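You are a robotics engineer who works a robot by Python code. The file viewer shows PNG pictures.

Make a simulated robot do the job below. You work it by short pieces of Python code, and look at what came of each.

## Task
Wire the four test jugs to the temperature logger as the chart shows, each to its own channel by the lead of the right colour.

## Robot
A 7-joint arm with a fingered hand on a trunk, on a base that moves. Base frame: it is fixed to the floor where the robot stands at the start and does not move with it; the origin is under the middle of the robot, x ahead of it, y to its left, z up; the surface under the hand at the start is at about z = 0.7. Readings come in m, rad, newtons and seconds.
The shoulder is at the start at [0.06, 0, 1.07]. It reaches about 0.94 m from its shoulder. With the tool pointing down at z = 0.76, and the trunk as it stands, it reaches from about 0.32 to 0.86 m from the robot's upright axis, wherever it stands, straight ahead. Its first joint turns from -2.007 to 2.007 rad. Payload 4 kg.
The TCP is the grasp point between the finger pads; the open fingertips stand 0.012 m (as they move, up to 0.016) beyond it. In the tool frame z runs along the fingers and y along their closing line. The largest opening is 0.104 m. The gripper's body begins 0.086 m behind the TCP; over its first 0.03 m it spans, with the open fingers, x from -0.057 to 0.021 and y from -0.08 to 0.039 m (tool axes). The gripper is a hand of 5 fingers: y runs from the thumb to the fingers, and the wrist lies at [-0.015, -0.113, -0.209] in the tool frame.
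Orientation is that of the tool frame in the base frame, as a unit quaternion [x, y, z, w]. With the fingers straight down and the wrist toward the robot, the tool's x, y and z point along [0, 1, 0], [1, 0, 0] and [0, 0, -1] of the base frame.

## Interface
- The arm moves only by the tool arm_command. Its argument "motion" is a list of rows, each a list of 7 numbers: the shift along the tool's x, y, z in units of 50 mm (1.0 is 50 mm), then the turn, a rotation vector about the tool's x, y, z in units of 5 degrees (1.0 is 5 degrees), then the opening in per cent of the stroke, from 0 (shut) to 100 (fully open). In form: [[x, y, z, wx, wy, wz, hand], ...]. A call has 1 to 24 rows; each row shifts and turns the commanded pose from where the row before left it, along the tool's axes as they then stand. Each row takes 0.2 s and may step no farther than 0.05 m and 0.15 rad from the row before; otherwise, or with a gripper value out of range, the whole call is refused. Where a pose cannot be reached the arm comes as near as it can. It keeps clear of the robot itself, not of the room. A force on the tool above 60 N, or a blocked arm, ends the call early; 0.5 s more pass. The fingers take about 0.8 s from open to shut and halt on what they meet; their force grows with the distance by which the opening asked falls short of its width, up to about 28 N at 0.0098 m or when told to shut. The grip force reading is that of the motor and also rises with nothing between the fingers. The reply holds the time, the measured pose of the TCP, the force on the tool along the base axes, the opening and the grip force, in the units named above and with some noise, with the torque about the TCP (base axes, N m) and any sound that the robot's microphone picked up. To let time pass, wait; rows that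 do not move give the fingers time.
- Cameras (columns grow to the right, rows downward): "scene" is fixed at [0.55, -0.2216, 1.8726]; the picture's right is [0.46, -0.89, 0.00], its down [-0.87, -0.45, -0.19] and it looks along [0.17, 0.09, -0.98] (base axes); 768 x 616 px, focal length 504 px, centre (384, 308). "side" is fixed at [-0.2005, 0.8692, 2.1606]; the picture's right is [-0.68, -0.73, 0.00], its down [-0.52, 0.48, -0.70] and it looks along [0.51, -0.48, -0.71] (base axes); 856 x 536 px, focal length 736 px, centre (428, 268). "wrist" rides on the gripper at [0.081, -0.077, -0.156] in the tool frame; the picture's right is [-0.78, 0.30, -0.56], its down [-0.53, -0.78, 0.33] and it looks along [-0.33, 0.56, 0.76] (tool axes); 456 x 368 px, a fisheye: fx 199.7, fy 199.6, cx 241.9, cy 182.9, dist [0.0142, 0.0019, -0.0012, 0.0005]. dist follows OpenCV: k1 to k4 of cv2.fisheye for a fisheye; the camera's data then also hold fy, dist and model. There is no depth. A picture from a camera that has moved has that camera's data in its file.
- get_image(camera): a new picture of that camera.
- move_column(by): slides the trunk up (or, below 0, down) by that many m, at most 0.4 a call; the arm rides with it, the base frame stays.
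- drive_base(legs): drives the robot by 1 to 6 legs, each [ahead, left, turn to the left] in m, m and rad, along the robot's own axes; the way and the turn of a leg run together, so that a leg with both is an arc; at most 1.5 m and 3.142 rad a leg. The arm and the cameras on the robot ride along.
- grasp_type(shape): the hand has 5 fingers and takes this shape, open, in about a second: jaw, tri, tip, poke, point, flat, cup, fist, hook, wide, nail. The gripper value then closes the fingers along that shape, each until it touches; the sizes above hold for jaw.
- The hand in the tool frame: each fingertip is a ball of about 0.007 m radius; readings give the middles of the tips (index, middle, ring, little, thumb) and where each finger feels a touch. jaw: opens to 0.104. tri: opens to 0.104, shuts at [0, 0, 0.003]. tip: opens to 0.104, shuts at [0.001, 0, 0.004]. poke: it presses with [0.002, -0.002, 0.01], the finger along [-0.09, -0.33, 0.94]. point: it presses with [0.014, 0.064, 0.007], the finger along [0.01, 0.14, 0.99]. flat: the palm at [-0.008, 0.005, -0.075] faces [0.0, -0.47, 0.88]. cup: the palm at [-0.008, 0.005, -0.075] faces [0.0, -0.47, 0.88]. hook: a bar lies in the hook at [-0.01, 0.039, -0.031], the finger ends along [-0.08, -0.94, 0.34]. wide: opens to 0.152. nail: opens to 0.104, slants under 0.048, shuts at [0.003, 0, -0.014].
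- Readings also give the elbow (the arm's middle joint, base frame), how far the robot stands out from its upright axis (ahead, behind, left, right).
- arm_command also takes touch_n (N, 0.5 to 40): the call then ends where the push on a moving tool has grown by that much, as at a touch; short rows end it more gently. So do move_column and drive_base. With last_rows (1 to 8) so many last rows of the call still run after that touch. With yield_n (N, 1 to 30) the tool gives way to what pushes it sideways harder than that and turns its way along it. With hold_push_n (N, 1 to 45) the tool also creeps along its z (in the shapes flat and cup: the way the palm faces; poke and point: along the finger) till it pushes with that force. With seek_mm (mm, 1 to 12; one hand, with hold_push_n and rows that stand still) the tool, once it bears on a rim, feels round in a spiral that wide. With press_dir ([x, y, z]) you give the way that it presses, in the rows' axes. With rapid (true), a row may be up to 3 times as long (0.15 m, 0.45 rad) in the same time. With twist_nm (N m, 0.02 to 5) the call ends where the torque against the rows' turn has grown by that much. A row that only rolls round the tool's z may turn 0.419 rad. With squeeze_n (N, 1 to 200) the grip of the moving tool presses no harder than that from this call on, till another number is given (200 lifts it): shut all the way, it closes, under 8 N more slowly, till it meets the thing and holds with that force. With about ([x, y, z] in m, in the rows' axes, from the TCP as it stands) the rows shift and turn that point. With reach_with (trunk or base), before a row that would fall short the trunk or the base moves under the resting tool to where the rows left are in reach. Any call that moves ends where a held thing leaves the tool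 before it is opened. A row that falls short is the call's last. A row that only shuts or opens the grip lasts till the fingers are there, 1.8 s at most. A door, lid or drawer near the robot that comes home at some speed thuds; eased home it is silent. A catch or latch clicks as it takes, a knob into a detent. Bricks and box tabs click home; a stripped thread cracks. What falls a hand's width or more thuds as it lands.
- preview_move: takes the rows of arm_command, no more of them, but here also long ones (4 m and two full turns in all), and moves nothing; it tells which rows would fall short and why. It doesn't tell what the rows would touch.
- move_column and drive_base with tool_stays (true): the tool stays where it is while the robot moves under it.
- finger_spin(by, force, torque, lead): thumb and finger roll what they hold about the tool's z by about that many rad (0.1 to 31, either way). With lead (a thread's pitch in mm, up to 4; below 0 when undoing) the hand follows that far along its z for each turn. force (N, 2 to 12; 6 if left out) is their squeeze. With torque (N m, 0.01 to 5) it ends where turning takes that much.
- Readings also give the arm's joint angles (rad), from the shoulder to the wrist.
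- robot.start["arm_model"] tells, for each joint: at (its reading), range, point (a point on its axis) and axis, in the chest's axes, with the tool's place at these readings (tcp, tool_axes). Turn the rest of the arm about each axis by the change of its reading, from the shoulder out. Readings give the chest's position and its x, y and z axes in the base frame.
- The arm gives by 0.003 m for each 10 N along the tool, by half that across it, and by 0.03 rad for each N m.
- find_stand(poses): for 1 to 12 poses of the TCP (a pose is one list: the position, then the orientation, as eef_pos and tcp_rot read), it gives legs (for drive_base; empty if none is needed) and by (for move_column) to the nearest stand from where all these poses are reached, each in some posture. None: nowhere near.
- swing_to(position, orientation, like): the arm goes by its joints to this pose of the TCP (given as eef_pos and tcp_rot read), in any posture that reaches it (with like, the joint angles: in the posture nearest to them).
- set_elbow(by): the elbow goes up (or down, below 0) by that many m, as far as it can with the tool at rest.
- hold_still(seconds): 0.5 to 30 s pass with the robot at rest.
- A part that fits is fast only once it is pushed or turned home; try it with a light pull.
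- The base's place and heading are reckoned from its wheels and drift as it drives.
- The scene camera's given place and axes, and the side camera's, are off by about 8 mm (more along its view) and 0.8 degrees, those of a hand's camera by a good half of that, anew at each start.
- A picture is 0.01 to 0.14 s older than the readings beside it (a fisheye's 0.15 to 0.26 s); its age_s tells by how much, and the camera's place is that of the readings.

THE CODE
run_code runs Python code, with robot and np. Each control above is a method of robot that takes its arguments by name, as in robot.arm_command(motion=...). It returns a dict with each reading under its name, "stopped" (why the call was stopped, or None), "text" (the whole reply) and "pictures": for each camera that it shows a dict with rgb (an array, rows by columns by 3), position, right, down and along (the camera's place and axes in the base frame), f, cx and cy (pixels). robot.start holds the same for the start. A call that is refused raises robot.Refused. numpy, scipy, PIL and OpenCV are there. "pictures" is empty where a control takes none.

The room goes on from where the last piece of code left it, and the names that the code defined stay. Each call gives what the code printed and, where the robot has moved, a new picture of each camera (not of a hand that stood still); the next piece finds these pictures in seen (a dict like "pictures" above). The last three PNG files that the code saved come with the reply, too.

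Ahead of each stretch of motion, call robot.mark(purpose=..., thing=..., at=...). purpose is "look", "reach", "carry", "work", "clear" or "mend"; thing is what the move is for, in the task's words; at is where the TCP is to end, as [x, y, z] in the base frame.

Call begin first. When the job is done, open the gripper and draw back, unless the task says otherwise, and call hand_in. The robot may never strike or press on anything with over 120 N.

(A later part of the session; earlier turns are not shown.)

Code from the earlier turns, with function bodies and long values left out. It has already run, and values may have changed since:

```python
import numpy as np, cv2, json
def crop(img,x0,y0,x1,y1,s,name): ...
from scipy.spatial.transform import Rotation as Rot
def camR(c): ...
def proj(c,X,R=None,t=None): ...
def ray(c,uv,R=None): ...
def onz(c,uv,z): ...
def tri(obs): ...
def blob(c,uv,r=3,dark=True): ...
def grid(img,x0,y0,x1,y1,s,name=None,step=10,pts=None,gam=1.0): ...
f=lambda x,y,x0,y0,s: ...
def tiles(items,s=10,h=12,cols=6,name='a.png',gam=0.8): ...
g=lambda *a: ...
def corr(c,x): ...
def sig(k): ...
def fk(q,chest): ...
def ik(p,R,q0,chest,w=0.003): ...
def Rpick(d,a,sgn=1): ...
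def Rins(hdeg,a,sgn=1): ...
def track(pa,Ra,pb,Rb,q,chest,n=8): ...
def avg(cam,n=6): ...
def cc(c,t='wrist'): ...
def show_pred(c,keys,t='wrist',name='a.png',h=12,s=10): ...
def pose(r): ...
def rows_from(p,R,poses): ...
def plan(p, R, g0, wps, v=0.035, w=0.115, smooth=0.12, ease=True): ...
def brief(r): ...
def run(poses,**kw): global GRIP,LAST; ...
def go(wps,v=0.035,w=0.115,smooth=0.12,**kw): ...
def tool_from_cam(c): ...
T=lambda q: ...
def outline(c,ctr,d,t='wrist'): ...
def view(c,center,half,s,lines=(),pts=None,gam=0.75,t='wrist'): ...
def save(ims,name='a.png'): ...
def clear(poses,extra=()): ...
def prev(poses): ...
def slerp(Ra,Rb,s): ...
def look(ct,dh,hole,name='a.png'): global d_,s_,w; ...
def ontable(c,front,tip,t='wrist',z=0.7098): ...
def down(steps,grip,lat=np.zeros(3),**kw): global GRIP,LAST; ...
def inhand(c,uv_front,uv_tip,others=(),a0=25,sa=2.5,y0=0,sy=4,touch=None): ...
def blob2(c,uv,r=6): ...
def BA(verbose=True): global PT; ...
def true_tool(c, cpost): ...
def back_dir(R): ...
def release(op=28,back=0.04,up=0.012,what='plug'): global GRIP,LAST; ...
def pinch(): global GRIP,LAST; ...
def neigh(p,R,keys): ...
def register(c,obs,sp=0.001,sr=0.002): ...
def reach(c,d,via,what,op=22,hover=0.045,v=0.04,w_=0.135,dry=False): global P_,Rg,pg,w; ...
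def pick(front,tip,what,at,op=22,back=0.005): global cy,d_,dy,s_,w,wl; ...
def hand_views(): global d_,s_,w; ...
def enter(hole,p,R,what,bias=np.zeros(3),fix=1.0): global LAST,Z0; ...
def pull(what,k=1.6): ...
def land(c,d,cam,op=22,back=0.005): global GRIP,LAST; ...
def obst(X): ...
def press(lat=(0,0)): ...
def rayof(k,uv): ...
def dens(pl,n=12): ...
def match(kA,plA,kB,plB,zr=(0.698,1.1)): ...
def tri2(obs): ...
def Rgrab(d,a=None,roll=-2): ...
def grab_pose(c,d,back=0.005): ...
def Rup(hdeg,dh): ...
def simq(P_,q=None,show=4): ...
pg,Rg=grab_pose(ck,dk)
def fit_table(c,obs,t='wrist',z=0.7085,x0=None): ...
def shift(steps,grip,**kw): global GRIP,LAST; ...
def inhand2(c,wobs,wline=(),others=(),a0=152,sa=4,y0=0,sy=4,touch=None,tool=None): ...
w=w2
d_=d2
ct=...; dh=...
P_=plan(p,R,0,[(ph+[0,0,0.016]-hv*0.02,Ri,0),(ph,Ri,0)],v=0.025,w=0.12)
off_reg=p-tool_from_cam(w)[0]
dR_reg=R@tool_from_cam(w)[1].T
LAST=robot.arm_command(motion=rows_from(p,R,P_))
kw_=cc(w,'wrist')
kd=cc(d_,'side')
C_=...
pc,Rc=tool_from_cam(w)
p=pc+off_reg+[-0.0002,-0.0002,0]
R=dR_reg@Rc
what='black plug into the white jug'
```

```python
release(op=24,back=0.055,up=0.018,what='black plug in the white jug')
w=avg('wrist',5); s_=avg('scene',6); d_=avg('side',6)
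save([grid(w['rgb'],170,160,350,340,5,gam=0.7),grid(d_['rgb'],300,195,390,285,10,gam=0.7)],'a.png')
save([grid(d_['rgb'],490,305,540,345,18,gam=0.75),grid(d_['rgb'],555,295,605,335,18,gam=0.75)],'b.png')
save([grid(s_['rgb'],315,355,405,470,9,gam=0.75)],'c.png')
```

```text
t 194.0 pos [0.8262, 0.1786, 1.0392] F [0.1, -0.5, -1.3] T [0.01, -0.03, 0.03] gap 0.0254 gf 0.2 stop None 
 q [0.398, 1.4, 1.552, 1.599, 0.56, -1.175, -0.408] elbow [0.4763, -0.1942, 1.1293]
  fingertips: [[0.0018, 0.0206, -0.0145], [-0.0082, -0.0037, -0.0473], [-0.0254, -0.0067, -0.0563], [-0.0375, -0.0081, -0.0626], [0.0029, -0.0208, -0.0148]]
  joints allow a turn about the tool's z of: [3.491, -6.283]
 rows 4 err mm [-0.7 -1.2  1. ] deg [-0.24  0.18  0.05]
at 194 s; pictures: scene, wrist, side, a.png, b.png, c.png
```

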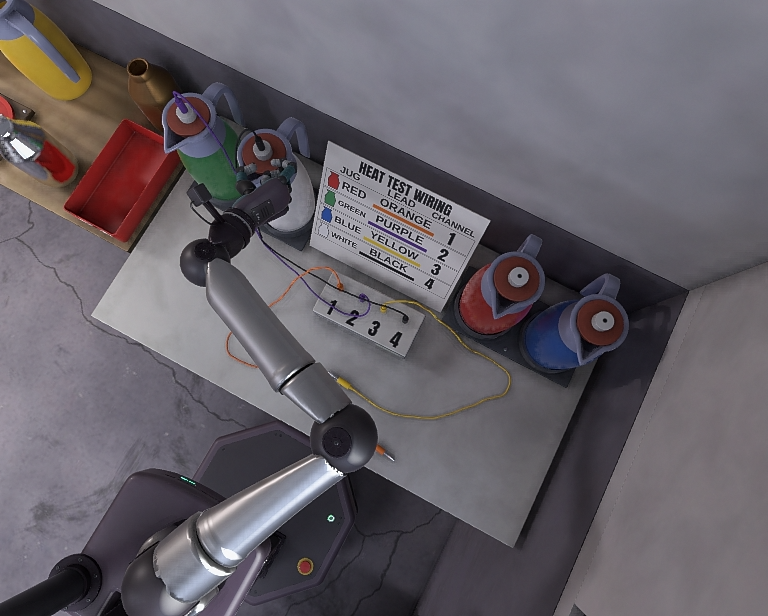

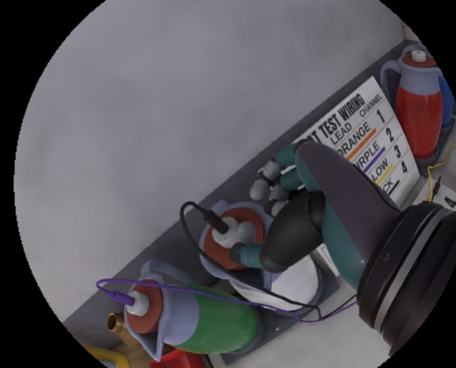

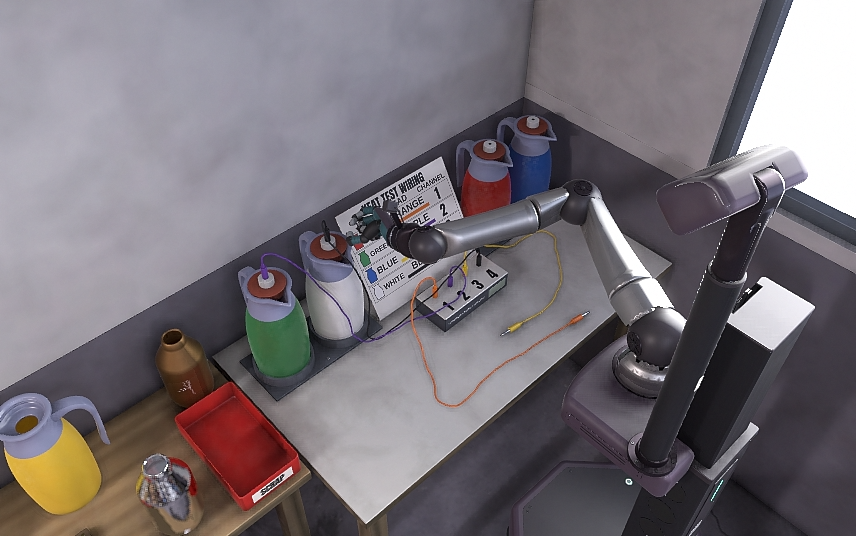

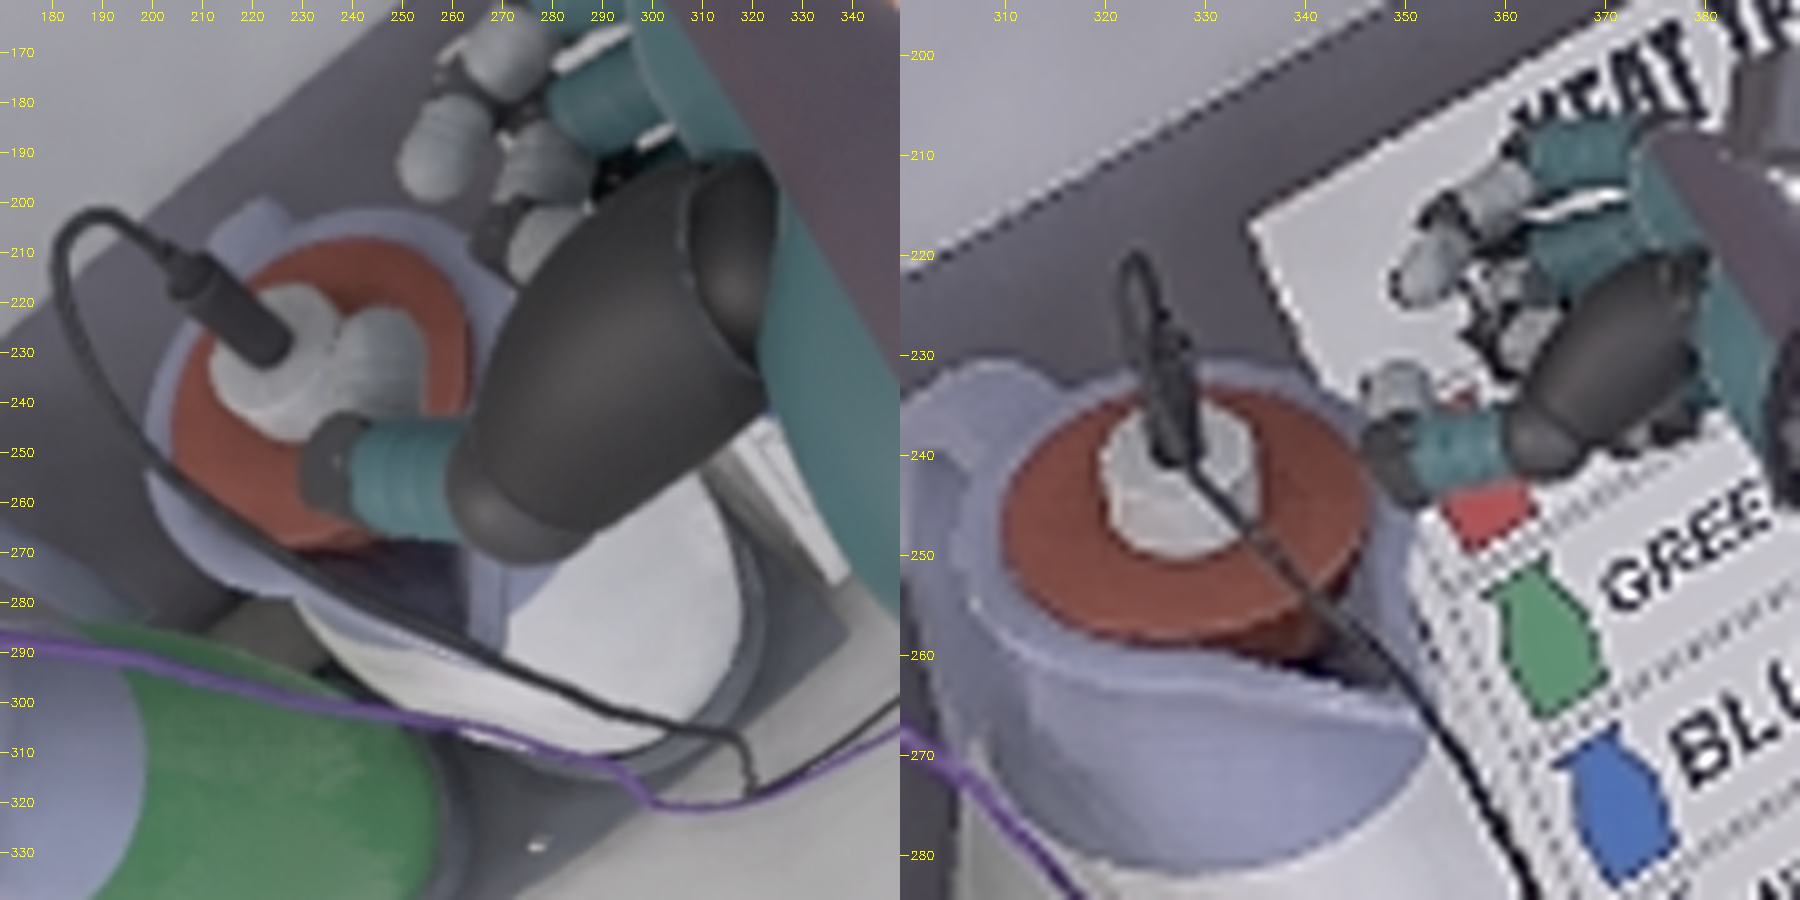

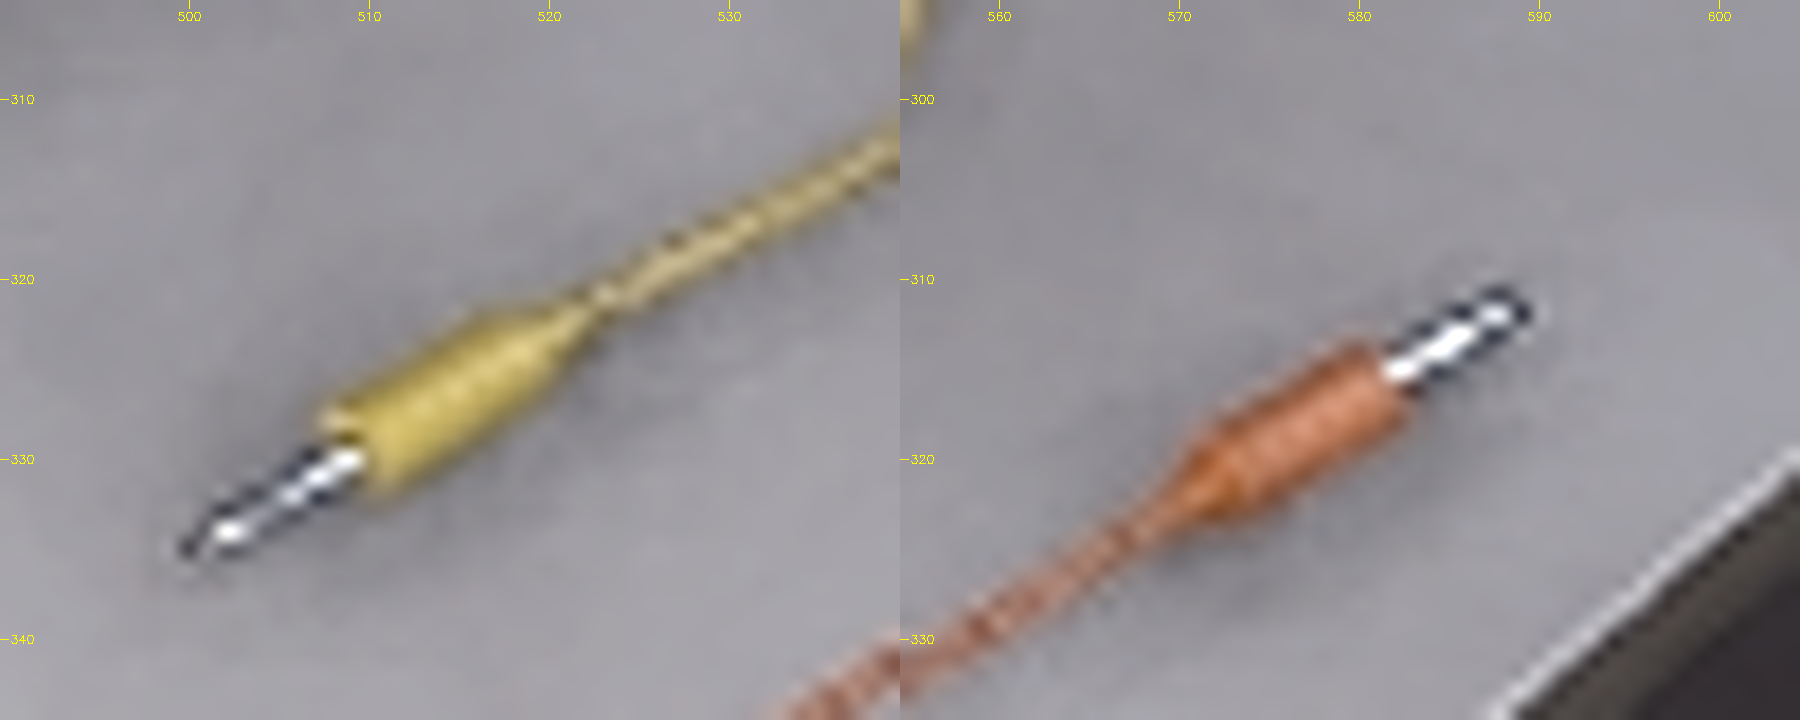

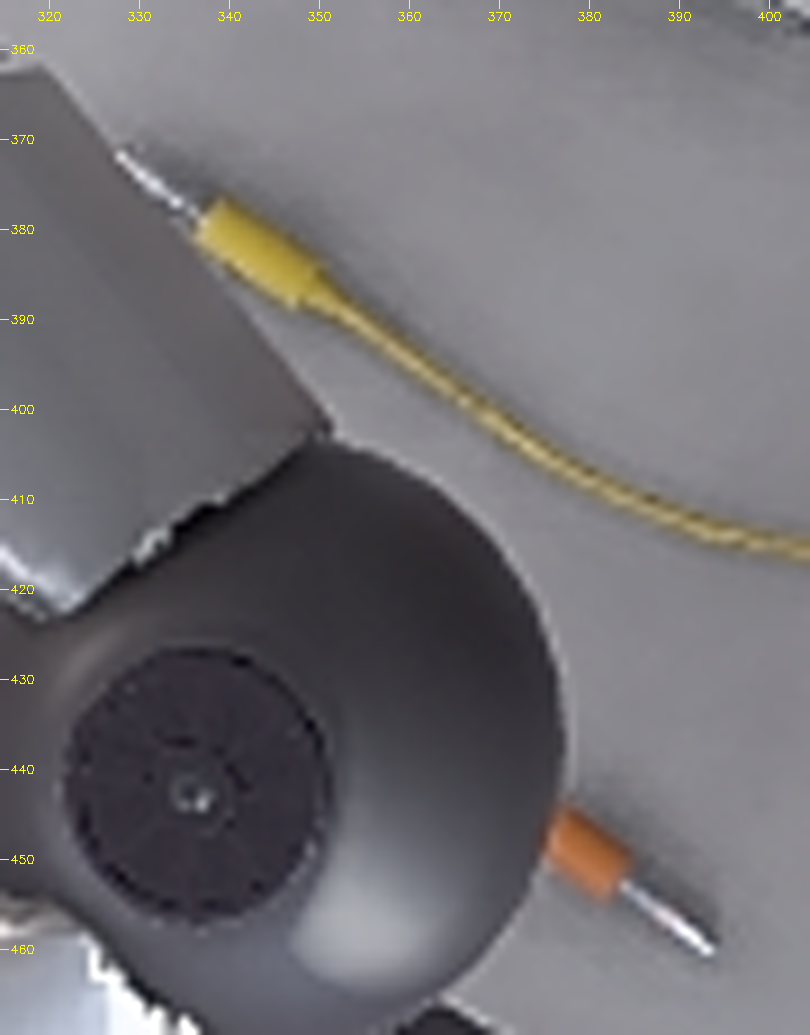

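```python
cY1,dY1=fit_table(d_,{-0.016:(518.8,324.3),0.016:(509.3,329.7),0.046:(499.8,335.1)},t='side')
cY2,dY2=fit_table(s_,{-0.016:(348.8,386.7),0.016:(337.5,379.2),0.046:(327.3,371.3)},t='scene')
cO1,dO1=fit_table(d_,{-0.016:(571.8,320.8),0.016:(581.2,315.7),0.046:(589.2,311.3)},t='side')
cO2,dO2=fit_table(s_,{0.016:(383.3,452.2),0.046:(394,460.7)},t='scene')
cY=(cY1+2*cY2)/3; dY=dY1+2*dY2; dY/=np.linalg.norm(dY)
cO=(cO1+2*cO2)/3; dO=dO1+2*dO2; dO/=np.linalg.norm(dO)
SGN=1; AT=25
via=[((0.755,0.115,1.045),0.1),((0.60,-0.06,0.90),0.75)]
reach(cY,dY,via,'yellow',op=20,dry=True)
qa=simq(P_+[(pg,Rg,0)],show=5)
dh_=Rg.T@dY; ct_=np.array([0.0076,-0.0007,-0.0107])
for h in (-70,-55):
    Ri=Rup(h,dh_); tipT=ct_+dh_*.046; ph=PT['jb']+[0,0,0.03]-Ri@tipT
    P2=plan(pg+[0,0,0.045],Rg,0,[((0.58,-0.17,0.85),slerp(Rg,Ri,0.25),0),((0.73,-0.40,1.07),slerp(Rg,Ri,0.85),0),(ph+[-0.03,0.03,0.015],Ri,0),(ph,Ri,0)],v=0.032,w=0.12)
    print('h',h,'turn',np.round(np.degrees(Rot.from_matrix(Ri@Rg.T).as_rotvec()))); clear(P2+[(ph-[0,0,0.06],Ri,0)]); simq(P2+[(ph-[0,0,0.06],Ri,0)],qa,show=6)
ks=cc(s_,'scene')
print([np.round(onz(ks,q,0.703),3) for q in [(380,407),(420,418),(460,410),(500,396),(510,380),(495,362),(465,345)]])
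print([np.round(onz(cc(d_,'side'),q,0.703),3) for q in [(560,329),(540,342),(520,355),(490,375),(465,400),(445,405),(432,390)]])
```

```text
[ 0.5498 -0.1166  0.7085] [0.131 0.991 0.   ] [ 0.   0.  -0.2  0.1  0.1 -0.1]
[ 0.5496 -0.1173  0.7085] [0.11  0.994 0.   ] [-0.   0.2  0.1 -0.3 -0.1  0.1]
[ 0.4611 -0.2573  0.7085] [-0.149 -0.989  0.   ] [-0.1  0.2 -0.2  0.1  0.4 -0.3]
[ 0.4607 -0.2578  0.7085] [-0.153 -0.988  0.   ] [ 0.1  0.1 -0.1 -0.1]
rows 16 near: {}
every row is in reach
0 [ 0.44  1.39  1.56  1.65  0.58 -1.18 -0.42] e 0.0 elbow [ 0.47 -0.21  1.13] wr [0.6  0.12 1.12]
5 [ 0.99  1.33  1.54  2.13  0.71 -0.94 -0.71] e 0.0 elbow [ 0.35 -0.34  1.15] wr [ 0.5  -0.03  1.1 ]
10 [ 1.39  1.21  1.25  2.26  0.71 -0.44 -1.16] e 0.0 elbow [ 0.22 -0.38  1.19] wr [ 0.44 -0.16  1.03]
15 [ 1.43  1.45  0.94  2.15  0.43 -0.35 -1.38] e 0.0 elbow [ 0.21 -0.41  1.11] wr [ 0.42 -0.21  0.92]
16 [ 1.44  1.59  0.89  2.07  0.33 -0.36 -1.42] e 0.0 elbow [ 0.21 -0.41  1.06] wr [ 0.42 -0.21  0.87]
h -70 turn [-90.  -9.  19.]
rows 24 near: {('idx', 'jb'): (0.012, 23), ('thb', 'jb'): (0.013, 23), ('thIP', 'jb'): (0.02, 23)}
0 [ 1.41  1.39  0.96  2.16  0.45 -0.36 -1.38] e 0.0 elbow [ 0.21 -0.4   1.13] wr [ 0.42 -0.2   0.93]
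6 [ 1.17  0.64  0.87  2.1   0.79 -0.22 -1.53] e 0.0 elbow [ 0.24 -0.25  1.35] wr [ 0.47 -0.21  1.09]
12 [ 0.69  0.45  0.27  1.79  0.89 -0.06 -1.83] e 0.0 elbow [ 0.28 -0.16  1.39] wr [ 0.54 -0.25  1.18]
18 [ 0.49  0.69 -0.03  1.28  0.79 -0.01 -1.99] e 0.0 elbow [ 0.36 -0.16  1.34] wr [ 0.64 -0.32  1.2 ]
23 [ 0.53  1.03  0.01  0.9   0.68 -0.02 -1.98] e 0.0001 elbow [ 0.42 -0.21  1.25] wr [ 0.7  -0.37  1.13]
h -55 turn [-89. -21.  31.]
rows 24 near: {('idx', 'jb'): (0.012, 23), ('thb', 'jb'): (0.013, 23), ('thIP', 'jb'): (0.02, 23)}
0 [ 1.42  1.39  0.96  2.16  0.44 -0.35 -1.38] e 0.0 elbow [ 0.21 -0.4   1.13] wr [ 0.42 -0.21  0.93]
6 [ 1.29  0.73  0.97  2.11  0.6  -0.19 -1.51] e 0.0 elbow [ 0.22 -0.29  1.33] wr [ 0.46 -0.22  1.08]
12 [ 1.17  0.57  0.79  1.8   0.46 -0.04 -1.72] e 0.0 elbow [ 0.23 -0.23  1.36] wr [ 0.52 -0.29  1.17]
18 [ 0.98  0.78  0.66  1.28  0.23  0.07 -1.94] e 0.0 elbow [ 0.3  -0.27  1.32] wr [ 0.61 -0.37  1.2 ]
23 [ 0.88  1.13  0.69  0.88  0.12  0.11 -2.09] e 0.0 elbow [ 0.36 -0.31  1.22] wr [ 0.68 -0.42  1.13]
[array([ 0.542, -0.219,  0.703]), array([ 0.565, -0.311,  0.703]), array([ 0.625, -0.384,  0.703]), array([ 0.698, -0.451,  0.703]), array([ 0.742, -0.455,  0.703]), array([ 0.763, -0.405,  0.703]), array([ 0.765, -0.325,  0.703])]
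[array([ 0.469, -0.203,  0.703]), array([ 0.475, -0.133,  0.703]), array([ 0.481, -0.065,  0.703]), array([0.488, 0.034, 0.703]), array([0.477, 0.129, 0.703]), array([0.499, 0.174, 0.703]), array([0.551, 0.168, 0.703])]
at 194 s; pictures: scene, wrist, side
```

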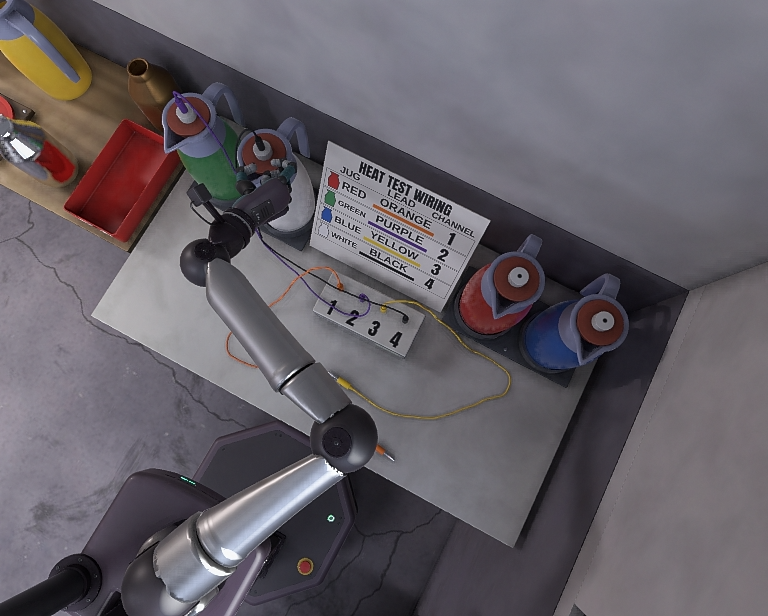

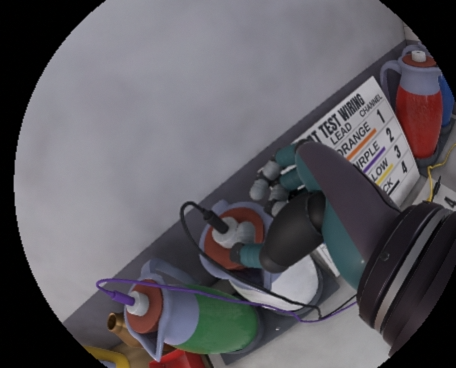

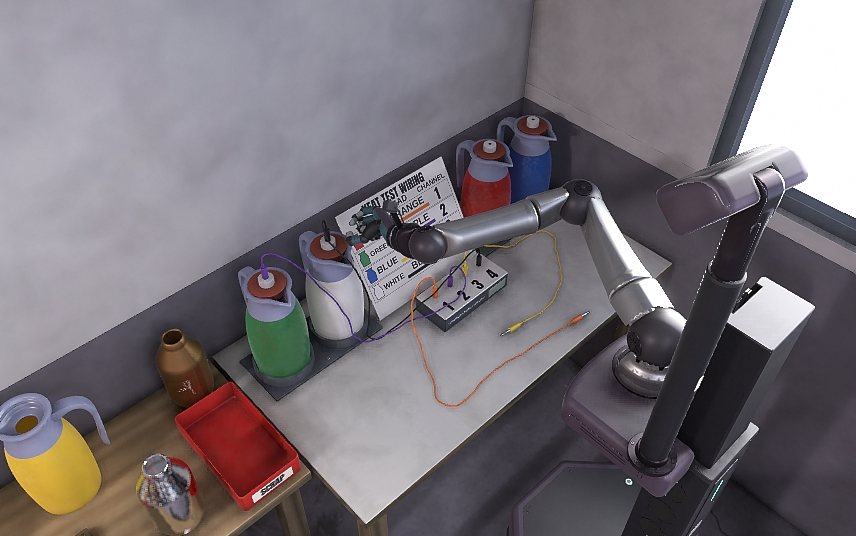

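```python
reach(cY,dY,via,'free plug of the yellow lead',op=20)
```

```text
rows 16 near: {}
every row is in reach
t 198.3 pos [0.5522, -0.1181, 0.7371] F [0.1, -0.5, -0.1] T [-0.04, 0.01, -0.02] gap 0.0205 gf 0.1 stop None 
 q [1.431, 1.452, 0.946, 2.14, 0.442, -0.339, -1.396] elbow [0.2097, -0.4056, 1.1103]
  fingertips: [[0.0026, 0.017, -0.0147], [-0.0082, -0.0037, -0.0473], [-0.0254, -0.0067, -0.0563], [-0.0375, -0.0081, -0.0626], [0.0026, -0.0182, -0.0146]]
  joints allow a turn about the tool's z of: [6.283, -3.491]
 rows 16 err mm [ 1.1  0.5 -1.9] deg [ 0.33 -0.03  0.04]
at 198 s; pictures: scene, wrist, side, a.png
```

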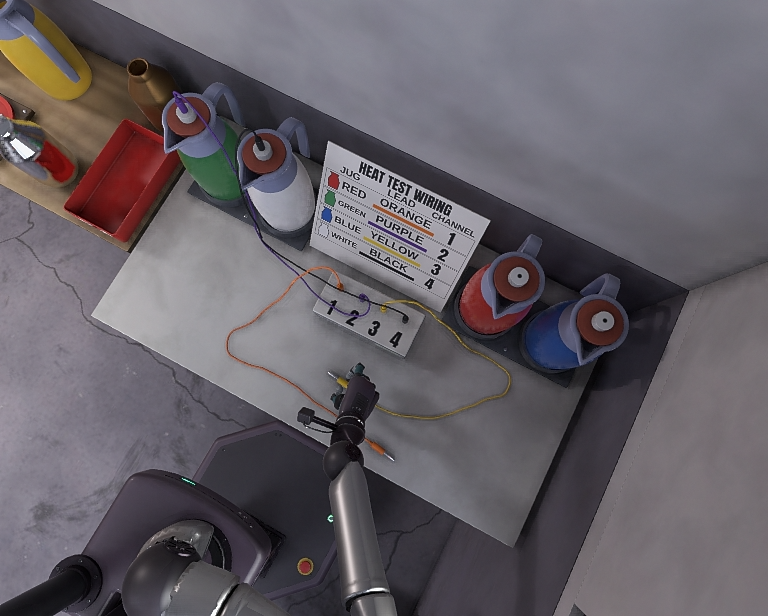

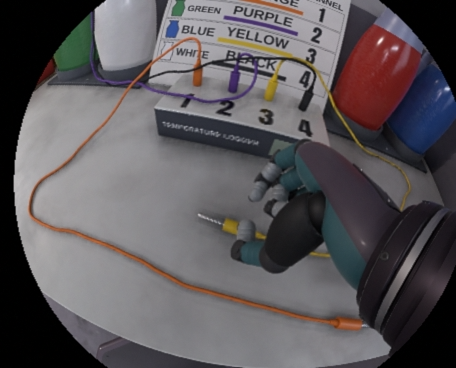

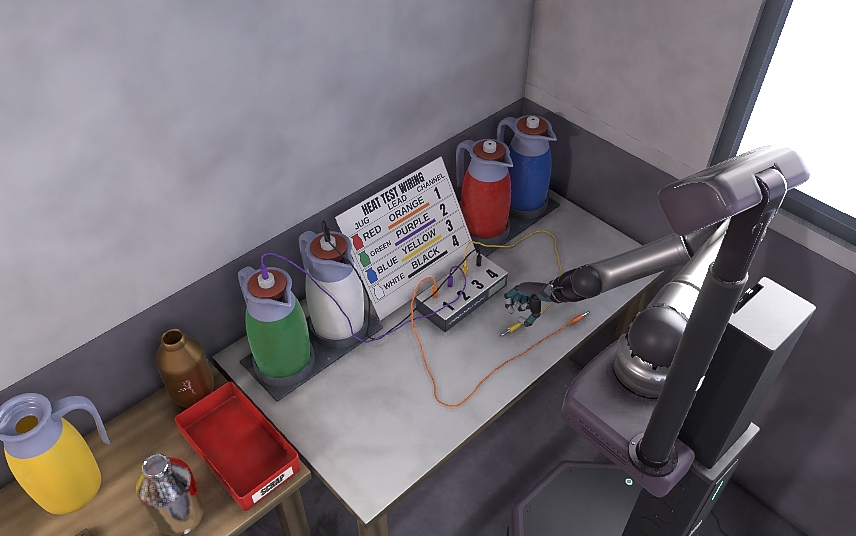

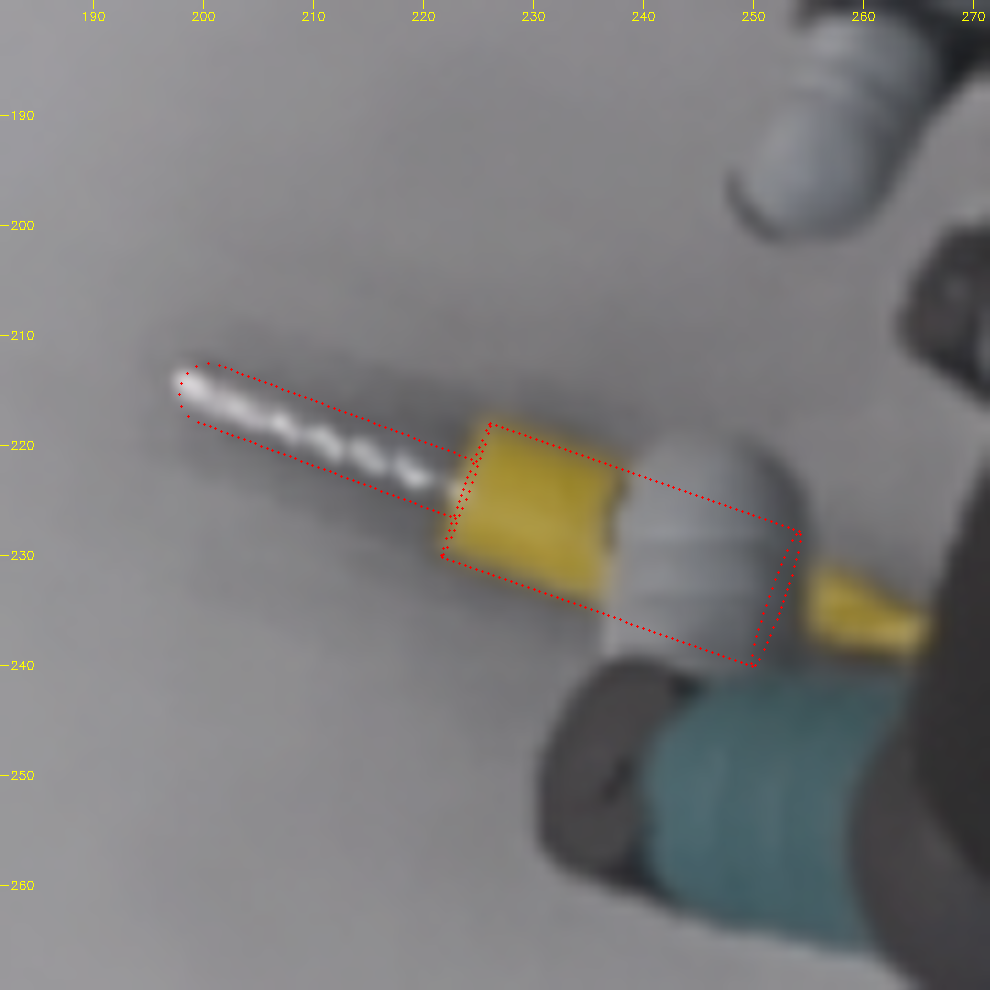

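```python
ct=np.array([0.0076,-0.0007,-0.0107]); dh=np.array([np.cos(np.radians(24)),-0.01,np.sin(np.radians(24))]); dh/=np.linalg.norm(dh)
Ri=Rup(-58,dh); at=PT['jb']+[0,0,0.03]-Ri@(ct+dh*.046)
pick((223.4,223.5),(197.2,214.3),'yellow plug to the blue jug',at,op=20)
```

```text
ctr [ 0.5505 -0.1164  0.7085] dir [0.094 0.996 0.   ] pin 0.0301
shift mm [ -0.5  -0.4 -44. ]
t 199.9 pos [0.5525, -0.1173, 0.6993] F [-0.3, 0.2, -0.7] T [0.0, 0.01, 0.01] gap 0.0205 gf 0.1 stop None 
 q [1.428, 1.564, 0.895, 2.073, 0.346, -0.337, -1.421] elbow [0.2118, -0.4087, 1.0696]
  fingertips: [[0.0026, 0.017, -0.0147], [-0.0082, -0.0037, -0.0473], [-0.0254, -0.0067, -0.0563], [-0.0375, -0.0081, -0.0626], [0.0026, -0.0182, -0.0146]]
  joints allow a turn about the tool's z of: [2.793, -3.491]
t 201.4 pos [0.5513, -0.1185, 0.695] F [0.0, -0.2, -0.1] T [0.0, 0.03, -0.02] gap 0.0205 gf 0.0 stop stopped in row 5: the force on the tool changed by as much as was asked; the commanded pose now lies on the row's line, as far along as the tool got 
 q [1.426, 1.573, 0.89, 2.068, 0.337, -0.337, -1.419] elbow [0.2084, -0.4074, 1.0675]
  fingertips: [[0.0026, 0.017, -0.0147], [-0.0082, -0.0037, -0.0473], [-0.0254, -0.0067, -0.0563], [-0.0375, -0.0081, -0.0626], [0.0026, -0.0182, -0.0146]]
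  touch: [-, -, -, -, [-0.0022, -0.02, -0.0072]]
  joints allow a turn about the tool's z of: [2.967, -3.491]
  stopped in row 5: the force on the tool changed by as much as was asked; the commanded pose now lies on the row's line, as far along as the tool got
t 203.4 pos [0.5514, -0.1179, 0.6937] F [-0.8, -0.1, 3.1] T [0.02, -0.01, -0.05] gap 0.0091 gf 5.8 stop None 
 q [1.428, 1.576, 0.888, 2.066, 0.333, -0.335, -1.419] elbow [0.2096, -0.4068, 1.0685]
  mean force: [-0.29, 0.03, 1.75]
  fingertips: [[0.0042, 0.0102, -0.0144], [-0.0083, -0.0037, -0.0558], [-0.0249, -0.0055, -0.0624], [-0.0351, -0.0058, -0.0689], [0.0034, -0.0145, -0.0152]]
  touch: [[0.0043, 0.006, -0.0129], -, -, -, [0.0014, -0.0089, -0.0142]]
  joints allow a turn about the tool's z of: [2.793, -3.491]
t 204.4 pos [0.5527, -0.1171, 0.7126] F [0.9, 0.2, -0.6] T [-0.01, 0.03, -0.01] gap 0.0084 gf 5.8 stop None 
 q [1.421, 1.517, 0.908, 2.098, 0.365, -0.333, -1.396] elbow [0.2114, -0.4054, 1.091]
  fingertips: [[0.0042, 0.0102, -0.0144], [-0.0081, -0.0031, -0.0583], [-0.0246, -0.0054, -0.065], [-0.0373, -0.0056, -0.0699], [0.0034, -0.0145, -0.0152]]
  touch: [[0.0034, 0.006, -0.0128], -, -, -, [0.002, -0.0081, -0.0137]]
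  joints allow a turn about the tool's z of: [4.014, -3.491]
t 205.6 pos [0.5524, -0.117, 0.737] F [0.5, 0.4, -0.6] T [-0.01, -0.04, -0.01] gap 0.0059 gf 6.4 stop None 
 q [1.417, 1.435, 0.934, 2.136, 0.407, -0.323, -1.367] elbow [0.2093, -0.4032, 1.1164]
  fingertips: [[0.0028, 0.0103, -0.0126], [-0.009, -0.0021, -0.0594], [-0.0261, -0.0042, -0.0649], [-0.0373, -0.0056, -0.0699], [0.0034, -0.0145, -0.0152]]
  touch: [[0.0031, 0.0058, -0.0112], -, -, -, [0.0014, -0.0078, -0.0126]]
  joints allow a turn about the tool's z of: [6.283, -3.491]
at 206 s; pictures: scene, wrist, side, a.png, b.png
```

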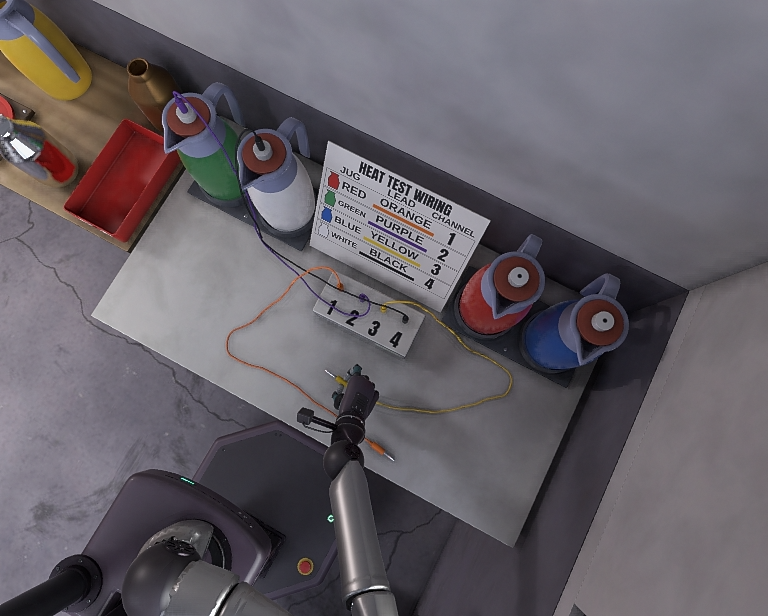

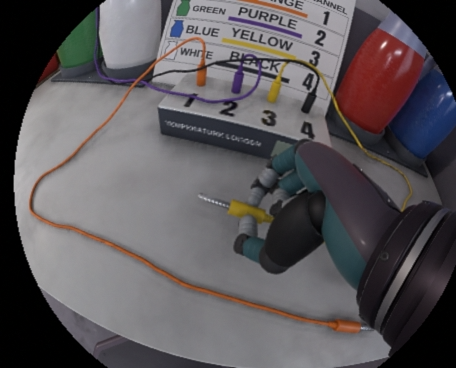

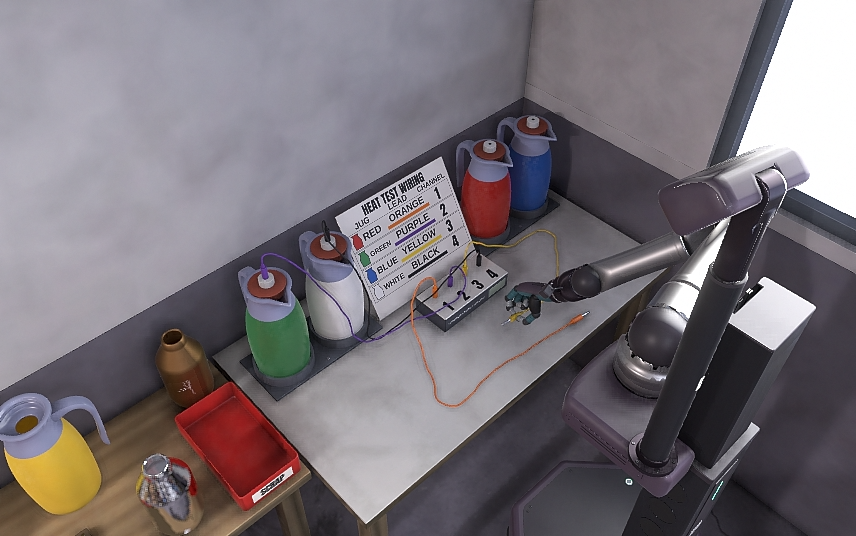

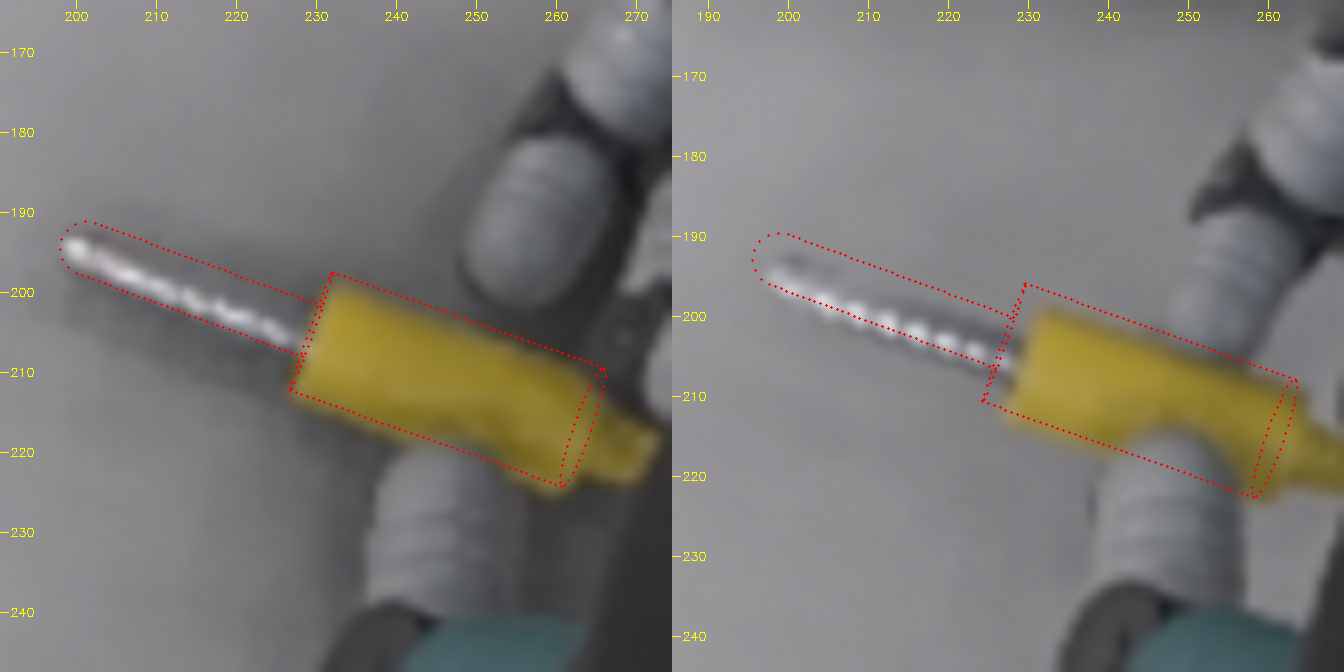

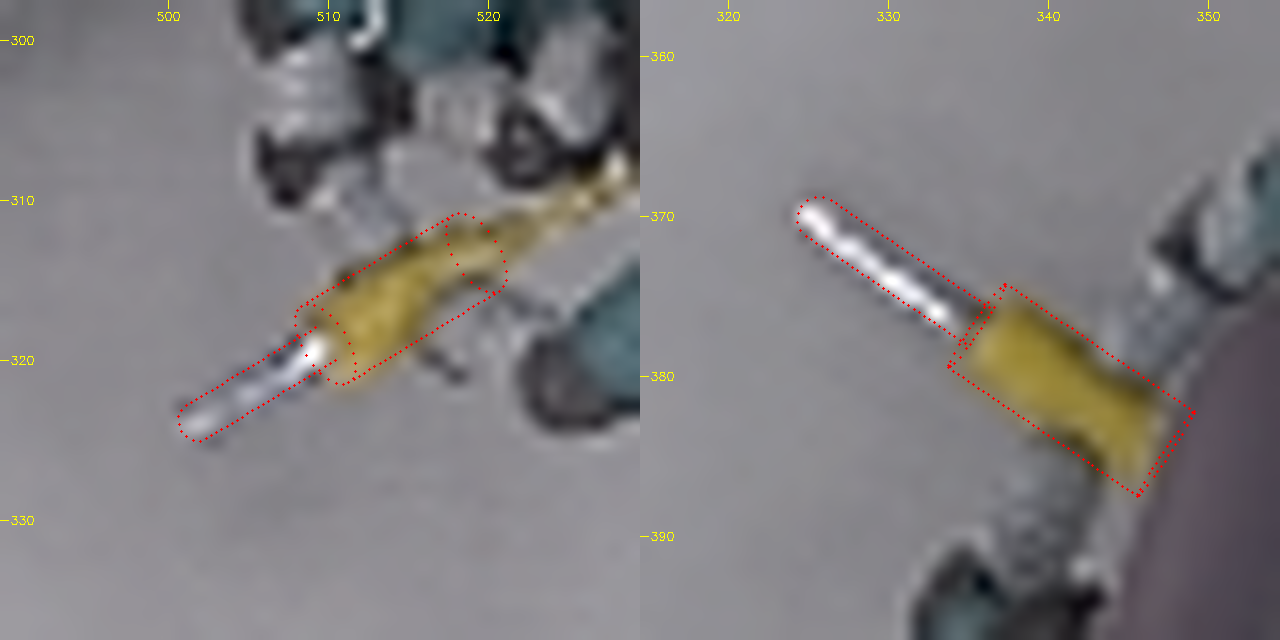

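```python
TOUCH=np.array([0.0023,-0.001,-0.012])
ct,dh=inhand(w,(229.6,206.2),(197.4,194.0),others=[('side',d_,(510.0,319.1),(500.9,324.3)),('scene',s_,(335.8,377.1),(324.5,369.4))],a0=24,sa=3)
p,R=pose(LAST)
H=-58; Ri=Rup(H,dh); tipT=ct+dh*0.046; ph=PT['jb']+[0,0,0.03]-Ri@tipT
hv=np.array([np.cos(np.radians(H)),np.sin(np.radians(H)),0])
P_=plan(p,R,0,[((0.585,-0.18,0.86),slerp(R,Ri,0.25),0),((0.735,-0.385,1.075),slerp(R,Ri,0.88),0),(ph-hv*0.045+[0,0,0.018],Ri,0),(ph,Ri,0)],v=0.034,w=0.12)
clear(P_,[('tip',tipT,.003)]); prev(P_); simq(P_)
for i,(a,b,_) in enumerate(P_[::2]): print(i,np.round(a,3),np.round(a+b@tipT,3))
```

```text
ctr [  4.8  -1.9 -10.8] a 22.4 ytilt -1.0 tip [47.3 -2.7  6.7] res [-1.1 -0.9  1.1  0.3  0.1  1.  -0.2 -0.5 -0.3  0.6  0.2  1.1 -0.   0.5
  0.8  0.5  1.1]
rows 22 near: {}
every row is in reach
0 [ 1.41  1.38  0.94  2.15  0.43 -0.32 -1.37] e 0.0 elbow [ 0.22 -0.4   1.14] wr [ 0.43 -0.21  0.93]
4 [ 1.33  0.86  1.    2.17  0.58 -0.24 -1.41] e 0.0 elbow [ 0.22 -0.32  1.3 ] wr [ 0.45 -0.21  1.05]
8 [ 1.19  0.58  0.86  2.01  0.57 -0.14 -1.54] e 0.0 elbow [ 0.23 -0.24  1.36] wr [ 0.49 -0.23  1.12]
12 [ 1.09  0.54  0.74  1.8   0.43 -0.13 -1.72] e 0.0 elbow [ 0.24 -0.22  1.37] wr [ 0.53 -0.27  1.17]
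16 [ 0.97  0.69  0.64  1.45  0.27 -0.09 -1.89] e 0.0 elbow [ 0.28 -0.24  1.34] wr [ 0.59 -0.33  1.19]
20 [ 0.83  0.99  0.56  0.93  0.19  0.08 -1.99] e 0.0 elbow [ 0.36 -0.28  1.26] wr [ 0.67 -0.4   1.18]
21 [ 0.82  1.02  0.56  0.88  0.18  0.1  -1.99] e 0.0 elbow [ 0.36 -0.28  1.25] wr [ 0.68 -0.41  1.18]
0 [ 0.556 -0.123  0.75 ] [ 0.556 -0.077  0.761]
1 [ 0.571 -0.152  0.806] [ 0.568 -0.104  0.809]
2 [ 0.588 -0.183  0.86 ] [ 0.583 -0.136  0.854]
3 [ 0.615 -0.222  0.904] [ 0.609 -0.177  0.889]
4 [ 0.645 -0.262  0.945] [ 0.636 -0.221  0.922]
5 [ 0.674 -0.301  0.987] [ 0.664 -0.267  0.956]
6 [ 0.703 -0.341  1.029] [ 0.693 -0.314  0.991]
7 [ 0.735 -0.381  1.068] [ 0.726 -0.362  1.025]
8 [ 0.784 -0.419  1.086] [ 0.775 -0.405  1.041]
9 [ 0.836 -0.457  1.097] [ 0.827 -0.446  1.051]
10 [ 0.871 -0.497  1.087] [ 0.863 -0.488  1.041]
at 206 s; pictures: scene, wrist, side
```

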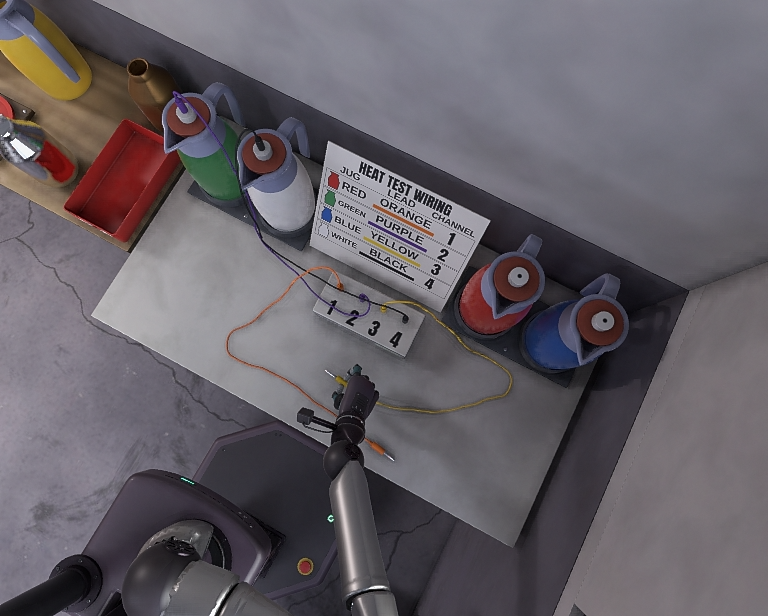

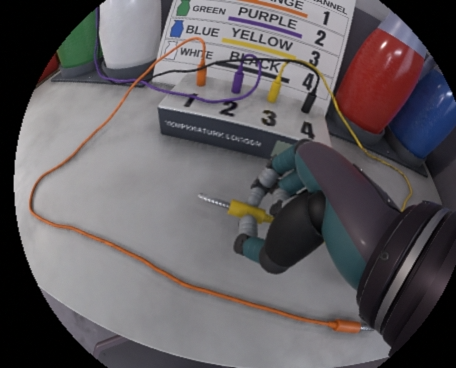

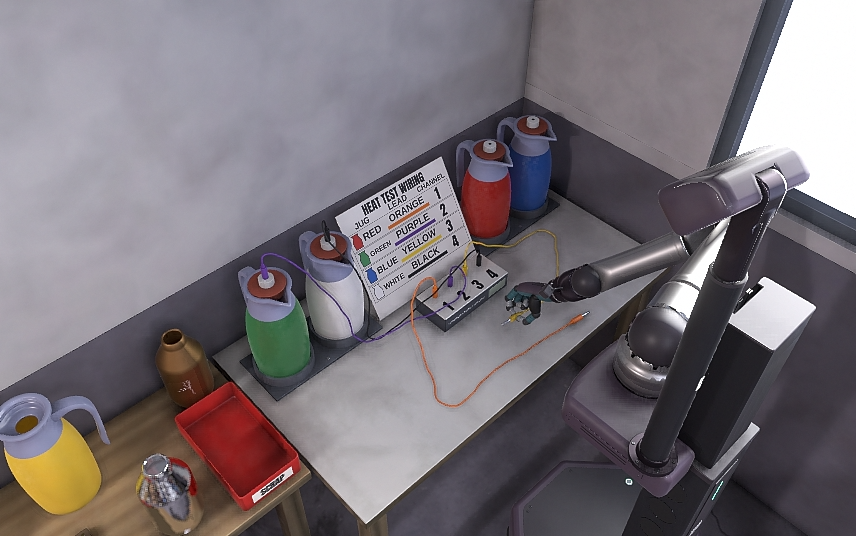

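```python
H=-64; Ri=Rup(H,dh); ph=PT['jb']+[0,0,0.03]-Ri@tipT
P_=plan(p,R,0,[((0.585,-0.18,0.86),slerp(R,Ri,0.25),0),((0.735,-0.385,1.075),slerp(R,Ri,0.88),0),(ph+[-0.036,0.027,0.018],Ri,0),(ph,Ri,0)],v=0.034,w=0.12)
clear(P_+[(ph-[0,0,0.062],Ri,0)])
robot.mark(purpose="carry",thing='yellow plug to the blue jug',at=[float(x) for x in ph])
run(P_,squeeze_n=18)
look(ct,dh,PT['jb'])
```

```text
rows 23 near: {('idx', 'jb'): (0.008, 22), ('thb', 'jb'): (0.008, 22), ('thIP', 'jb'): (0.016, 22)}
t 211.3 pos [0.8755, -0.5066, 1.0845] F [0.1, 0.4, -0.6] T [-0.01, 0.02, -0.01] gap 0.0059 gf 7.7 stop None 
 q [0.681, 0.962, 0.29, 0.901, 0.403, 0.033, -1.969] elbow [0.3841, -0.239, 1.2688]
  fingertips: [[0.0027, 0.0093, -0.0124], [-0.009, -0.0021, -0.0594], [-0.0256, -0.0037, -0.0659], [-0.0373, -0.0056, -0.0699], [0.0045, -0.013, -0.0155]]
  touch: [[0.0033, 0.0056, -0.0112], -, -, -, [0.0029, -0.0082, -0.0115]]
  joints allow a turn about the tool's z of: [2.269, -0.873]
 rows 22 err mm [ 0.8 -0.8  0.4] deg [-0.22 -0.23  0.17]
tool [ 0.8751 -0.5077  1.0845] tip [ 0.8683 -0.4981  1.0381] axis [ 0.001 -0.005 -1.   ] tip-hole mm [ 0.5 -2.1 30.3]
at 211 s; pictures: scene, wrist, side, a.png, b.png
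```

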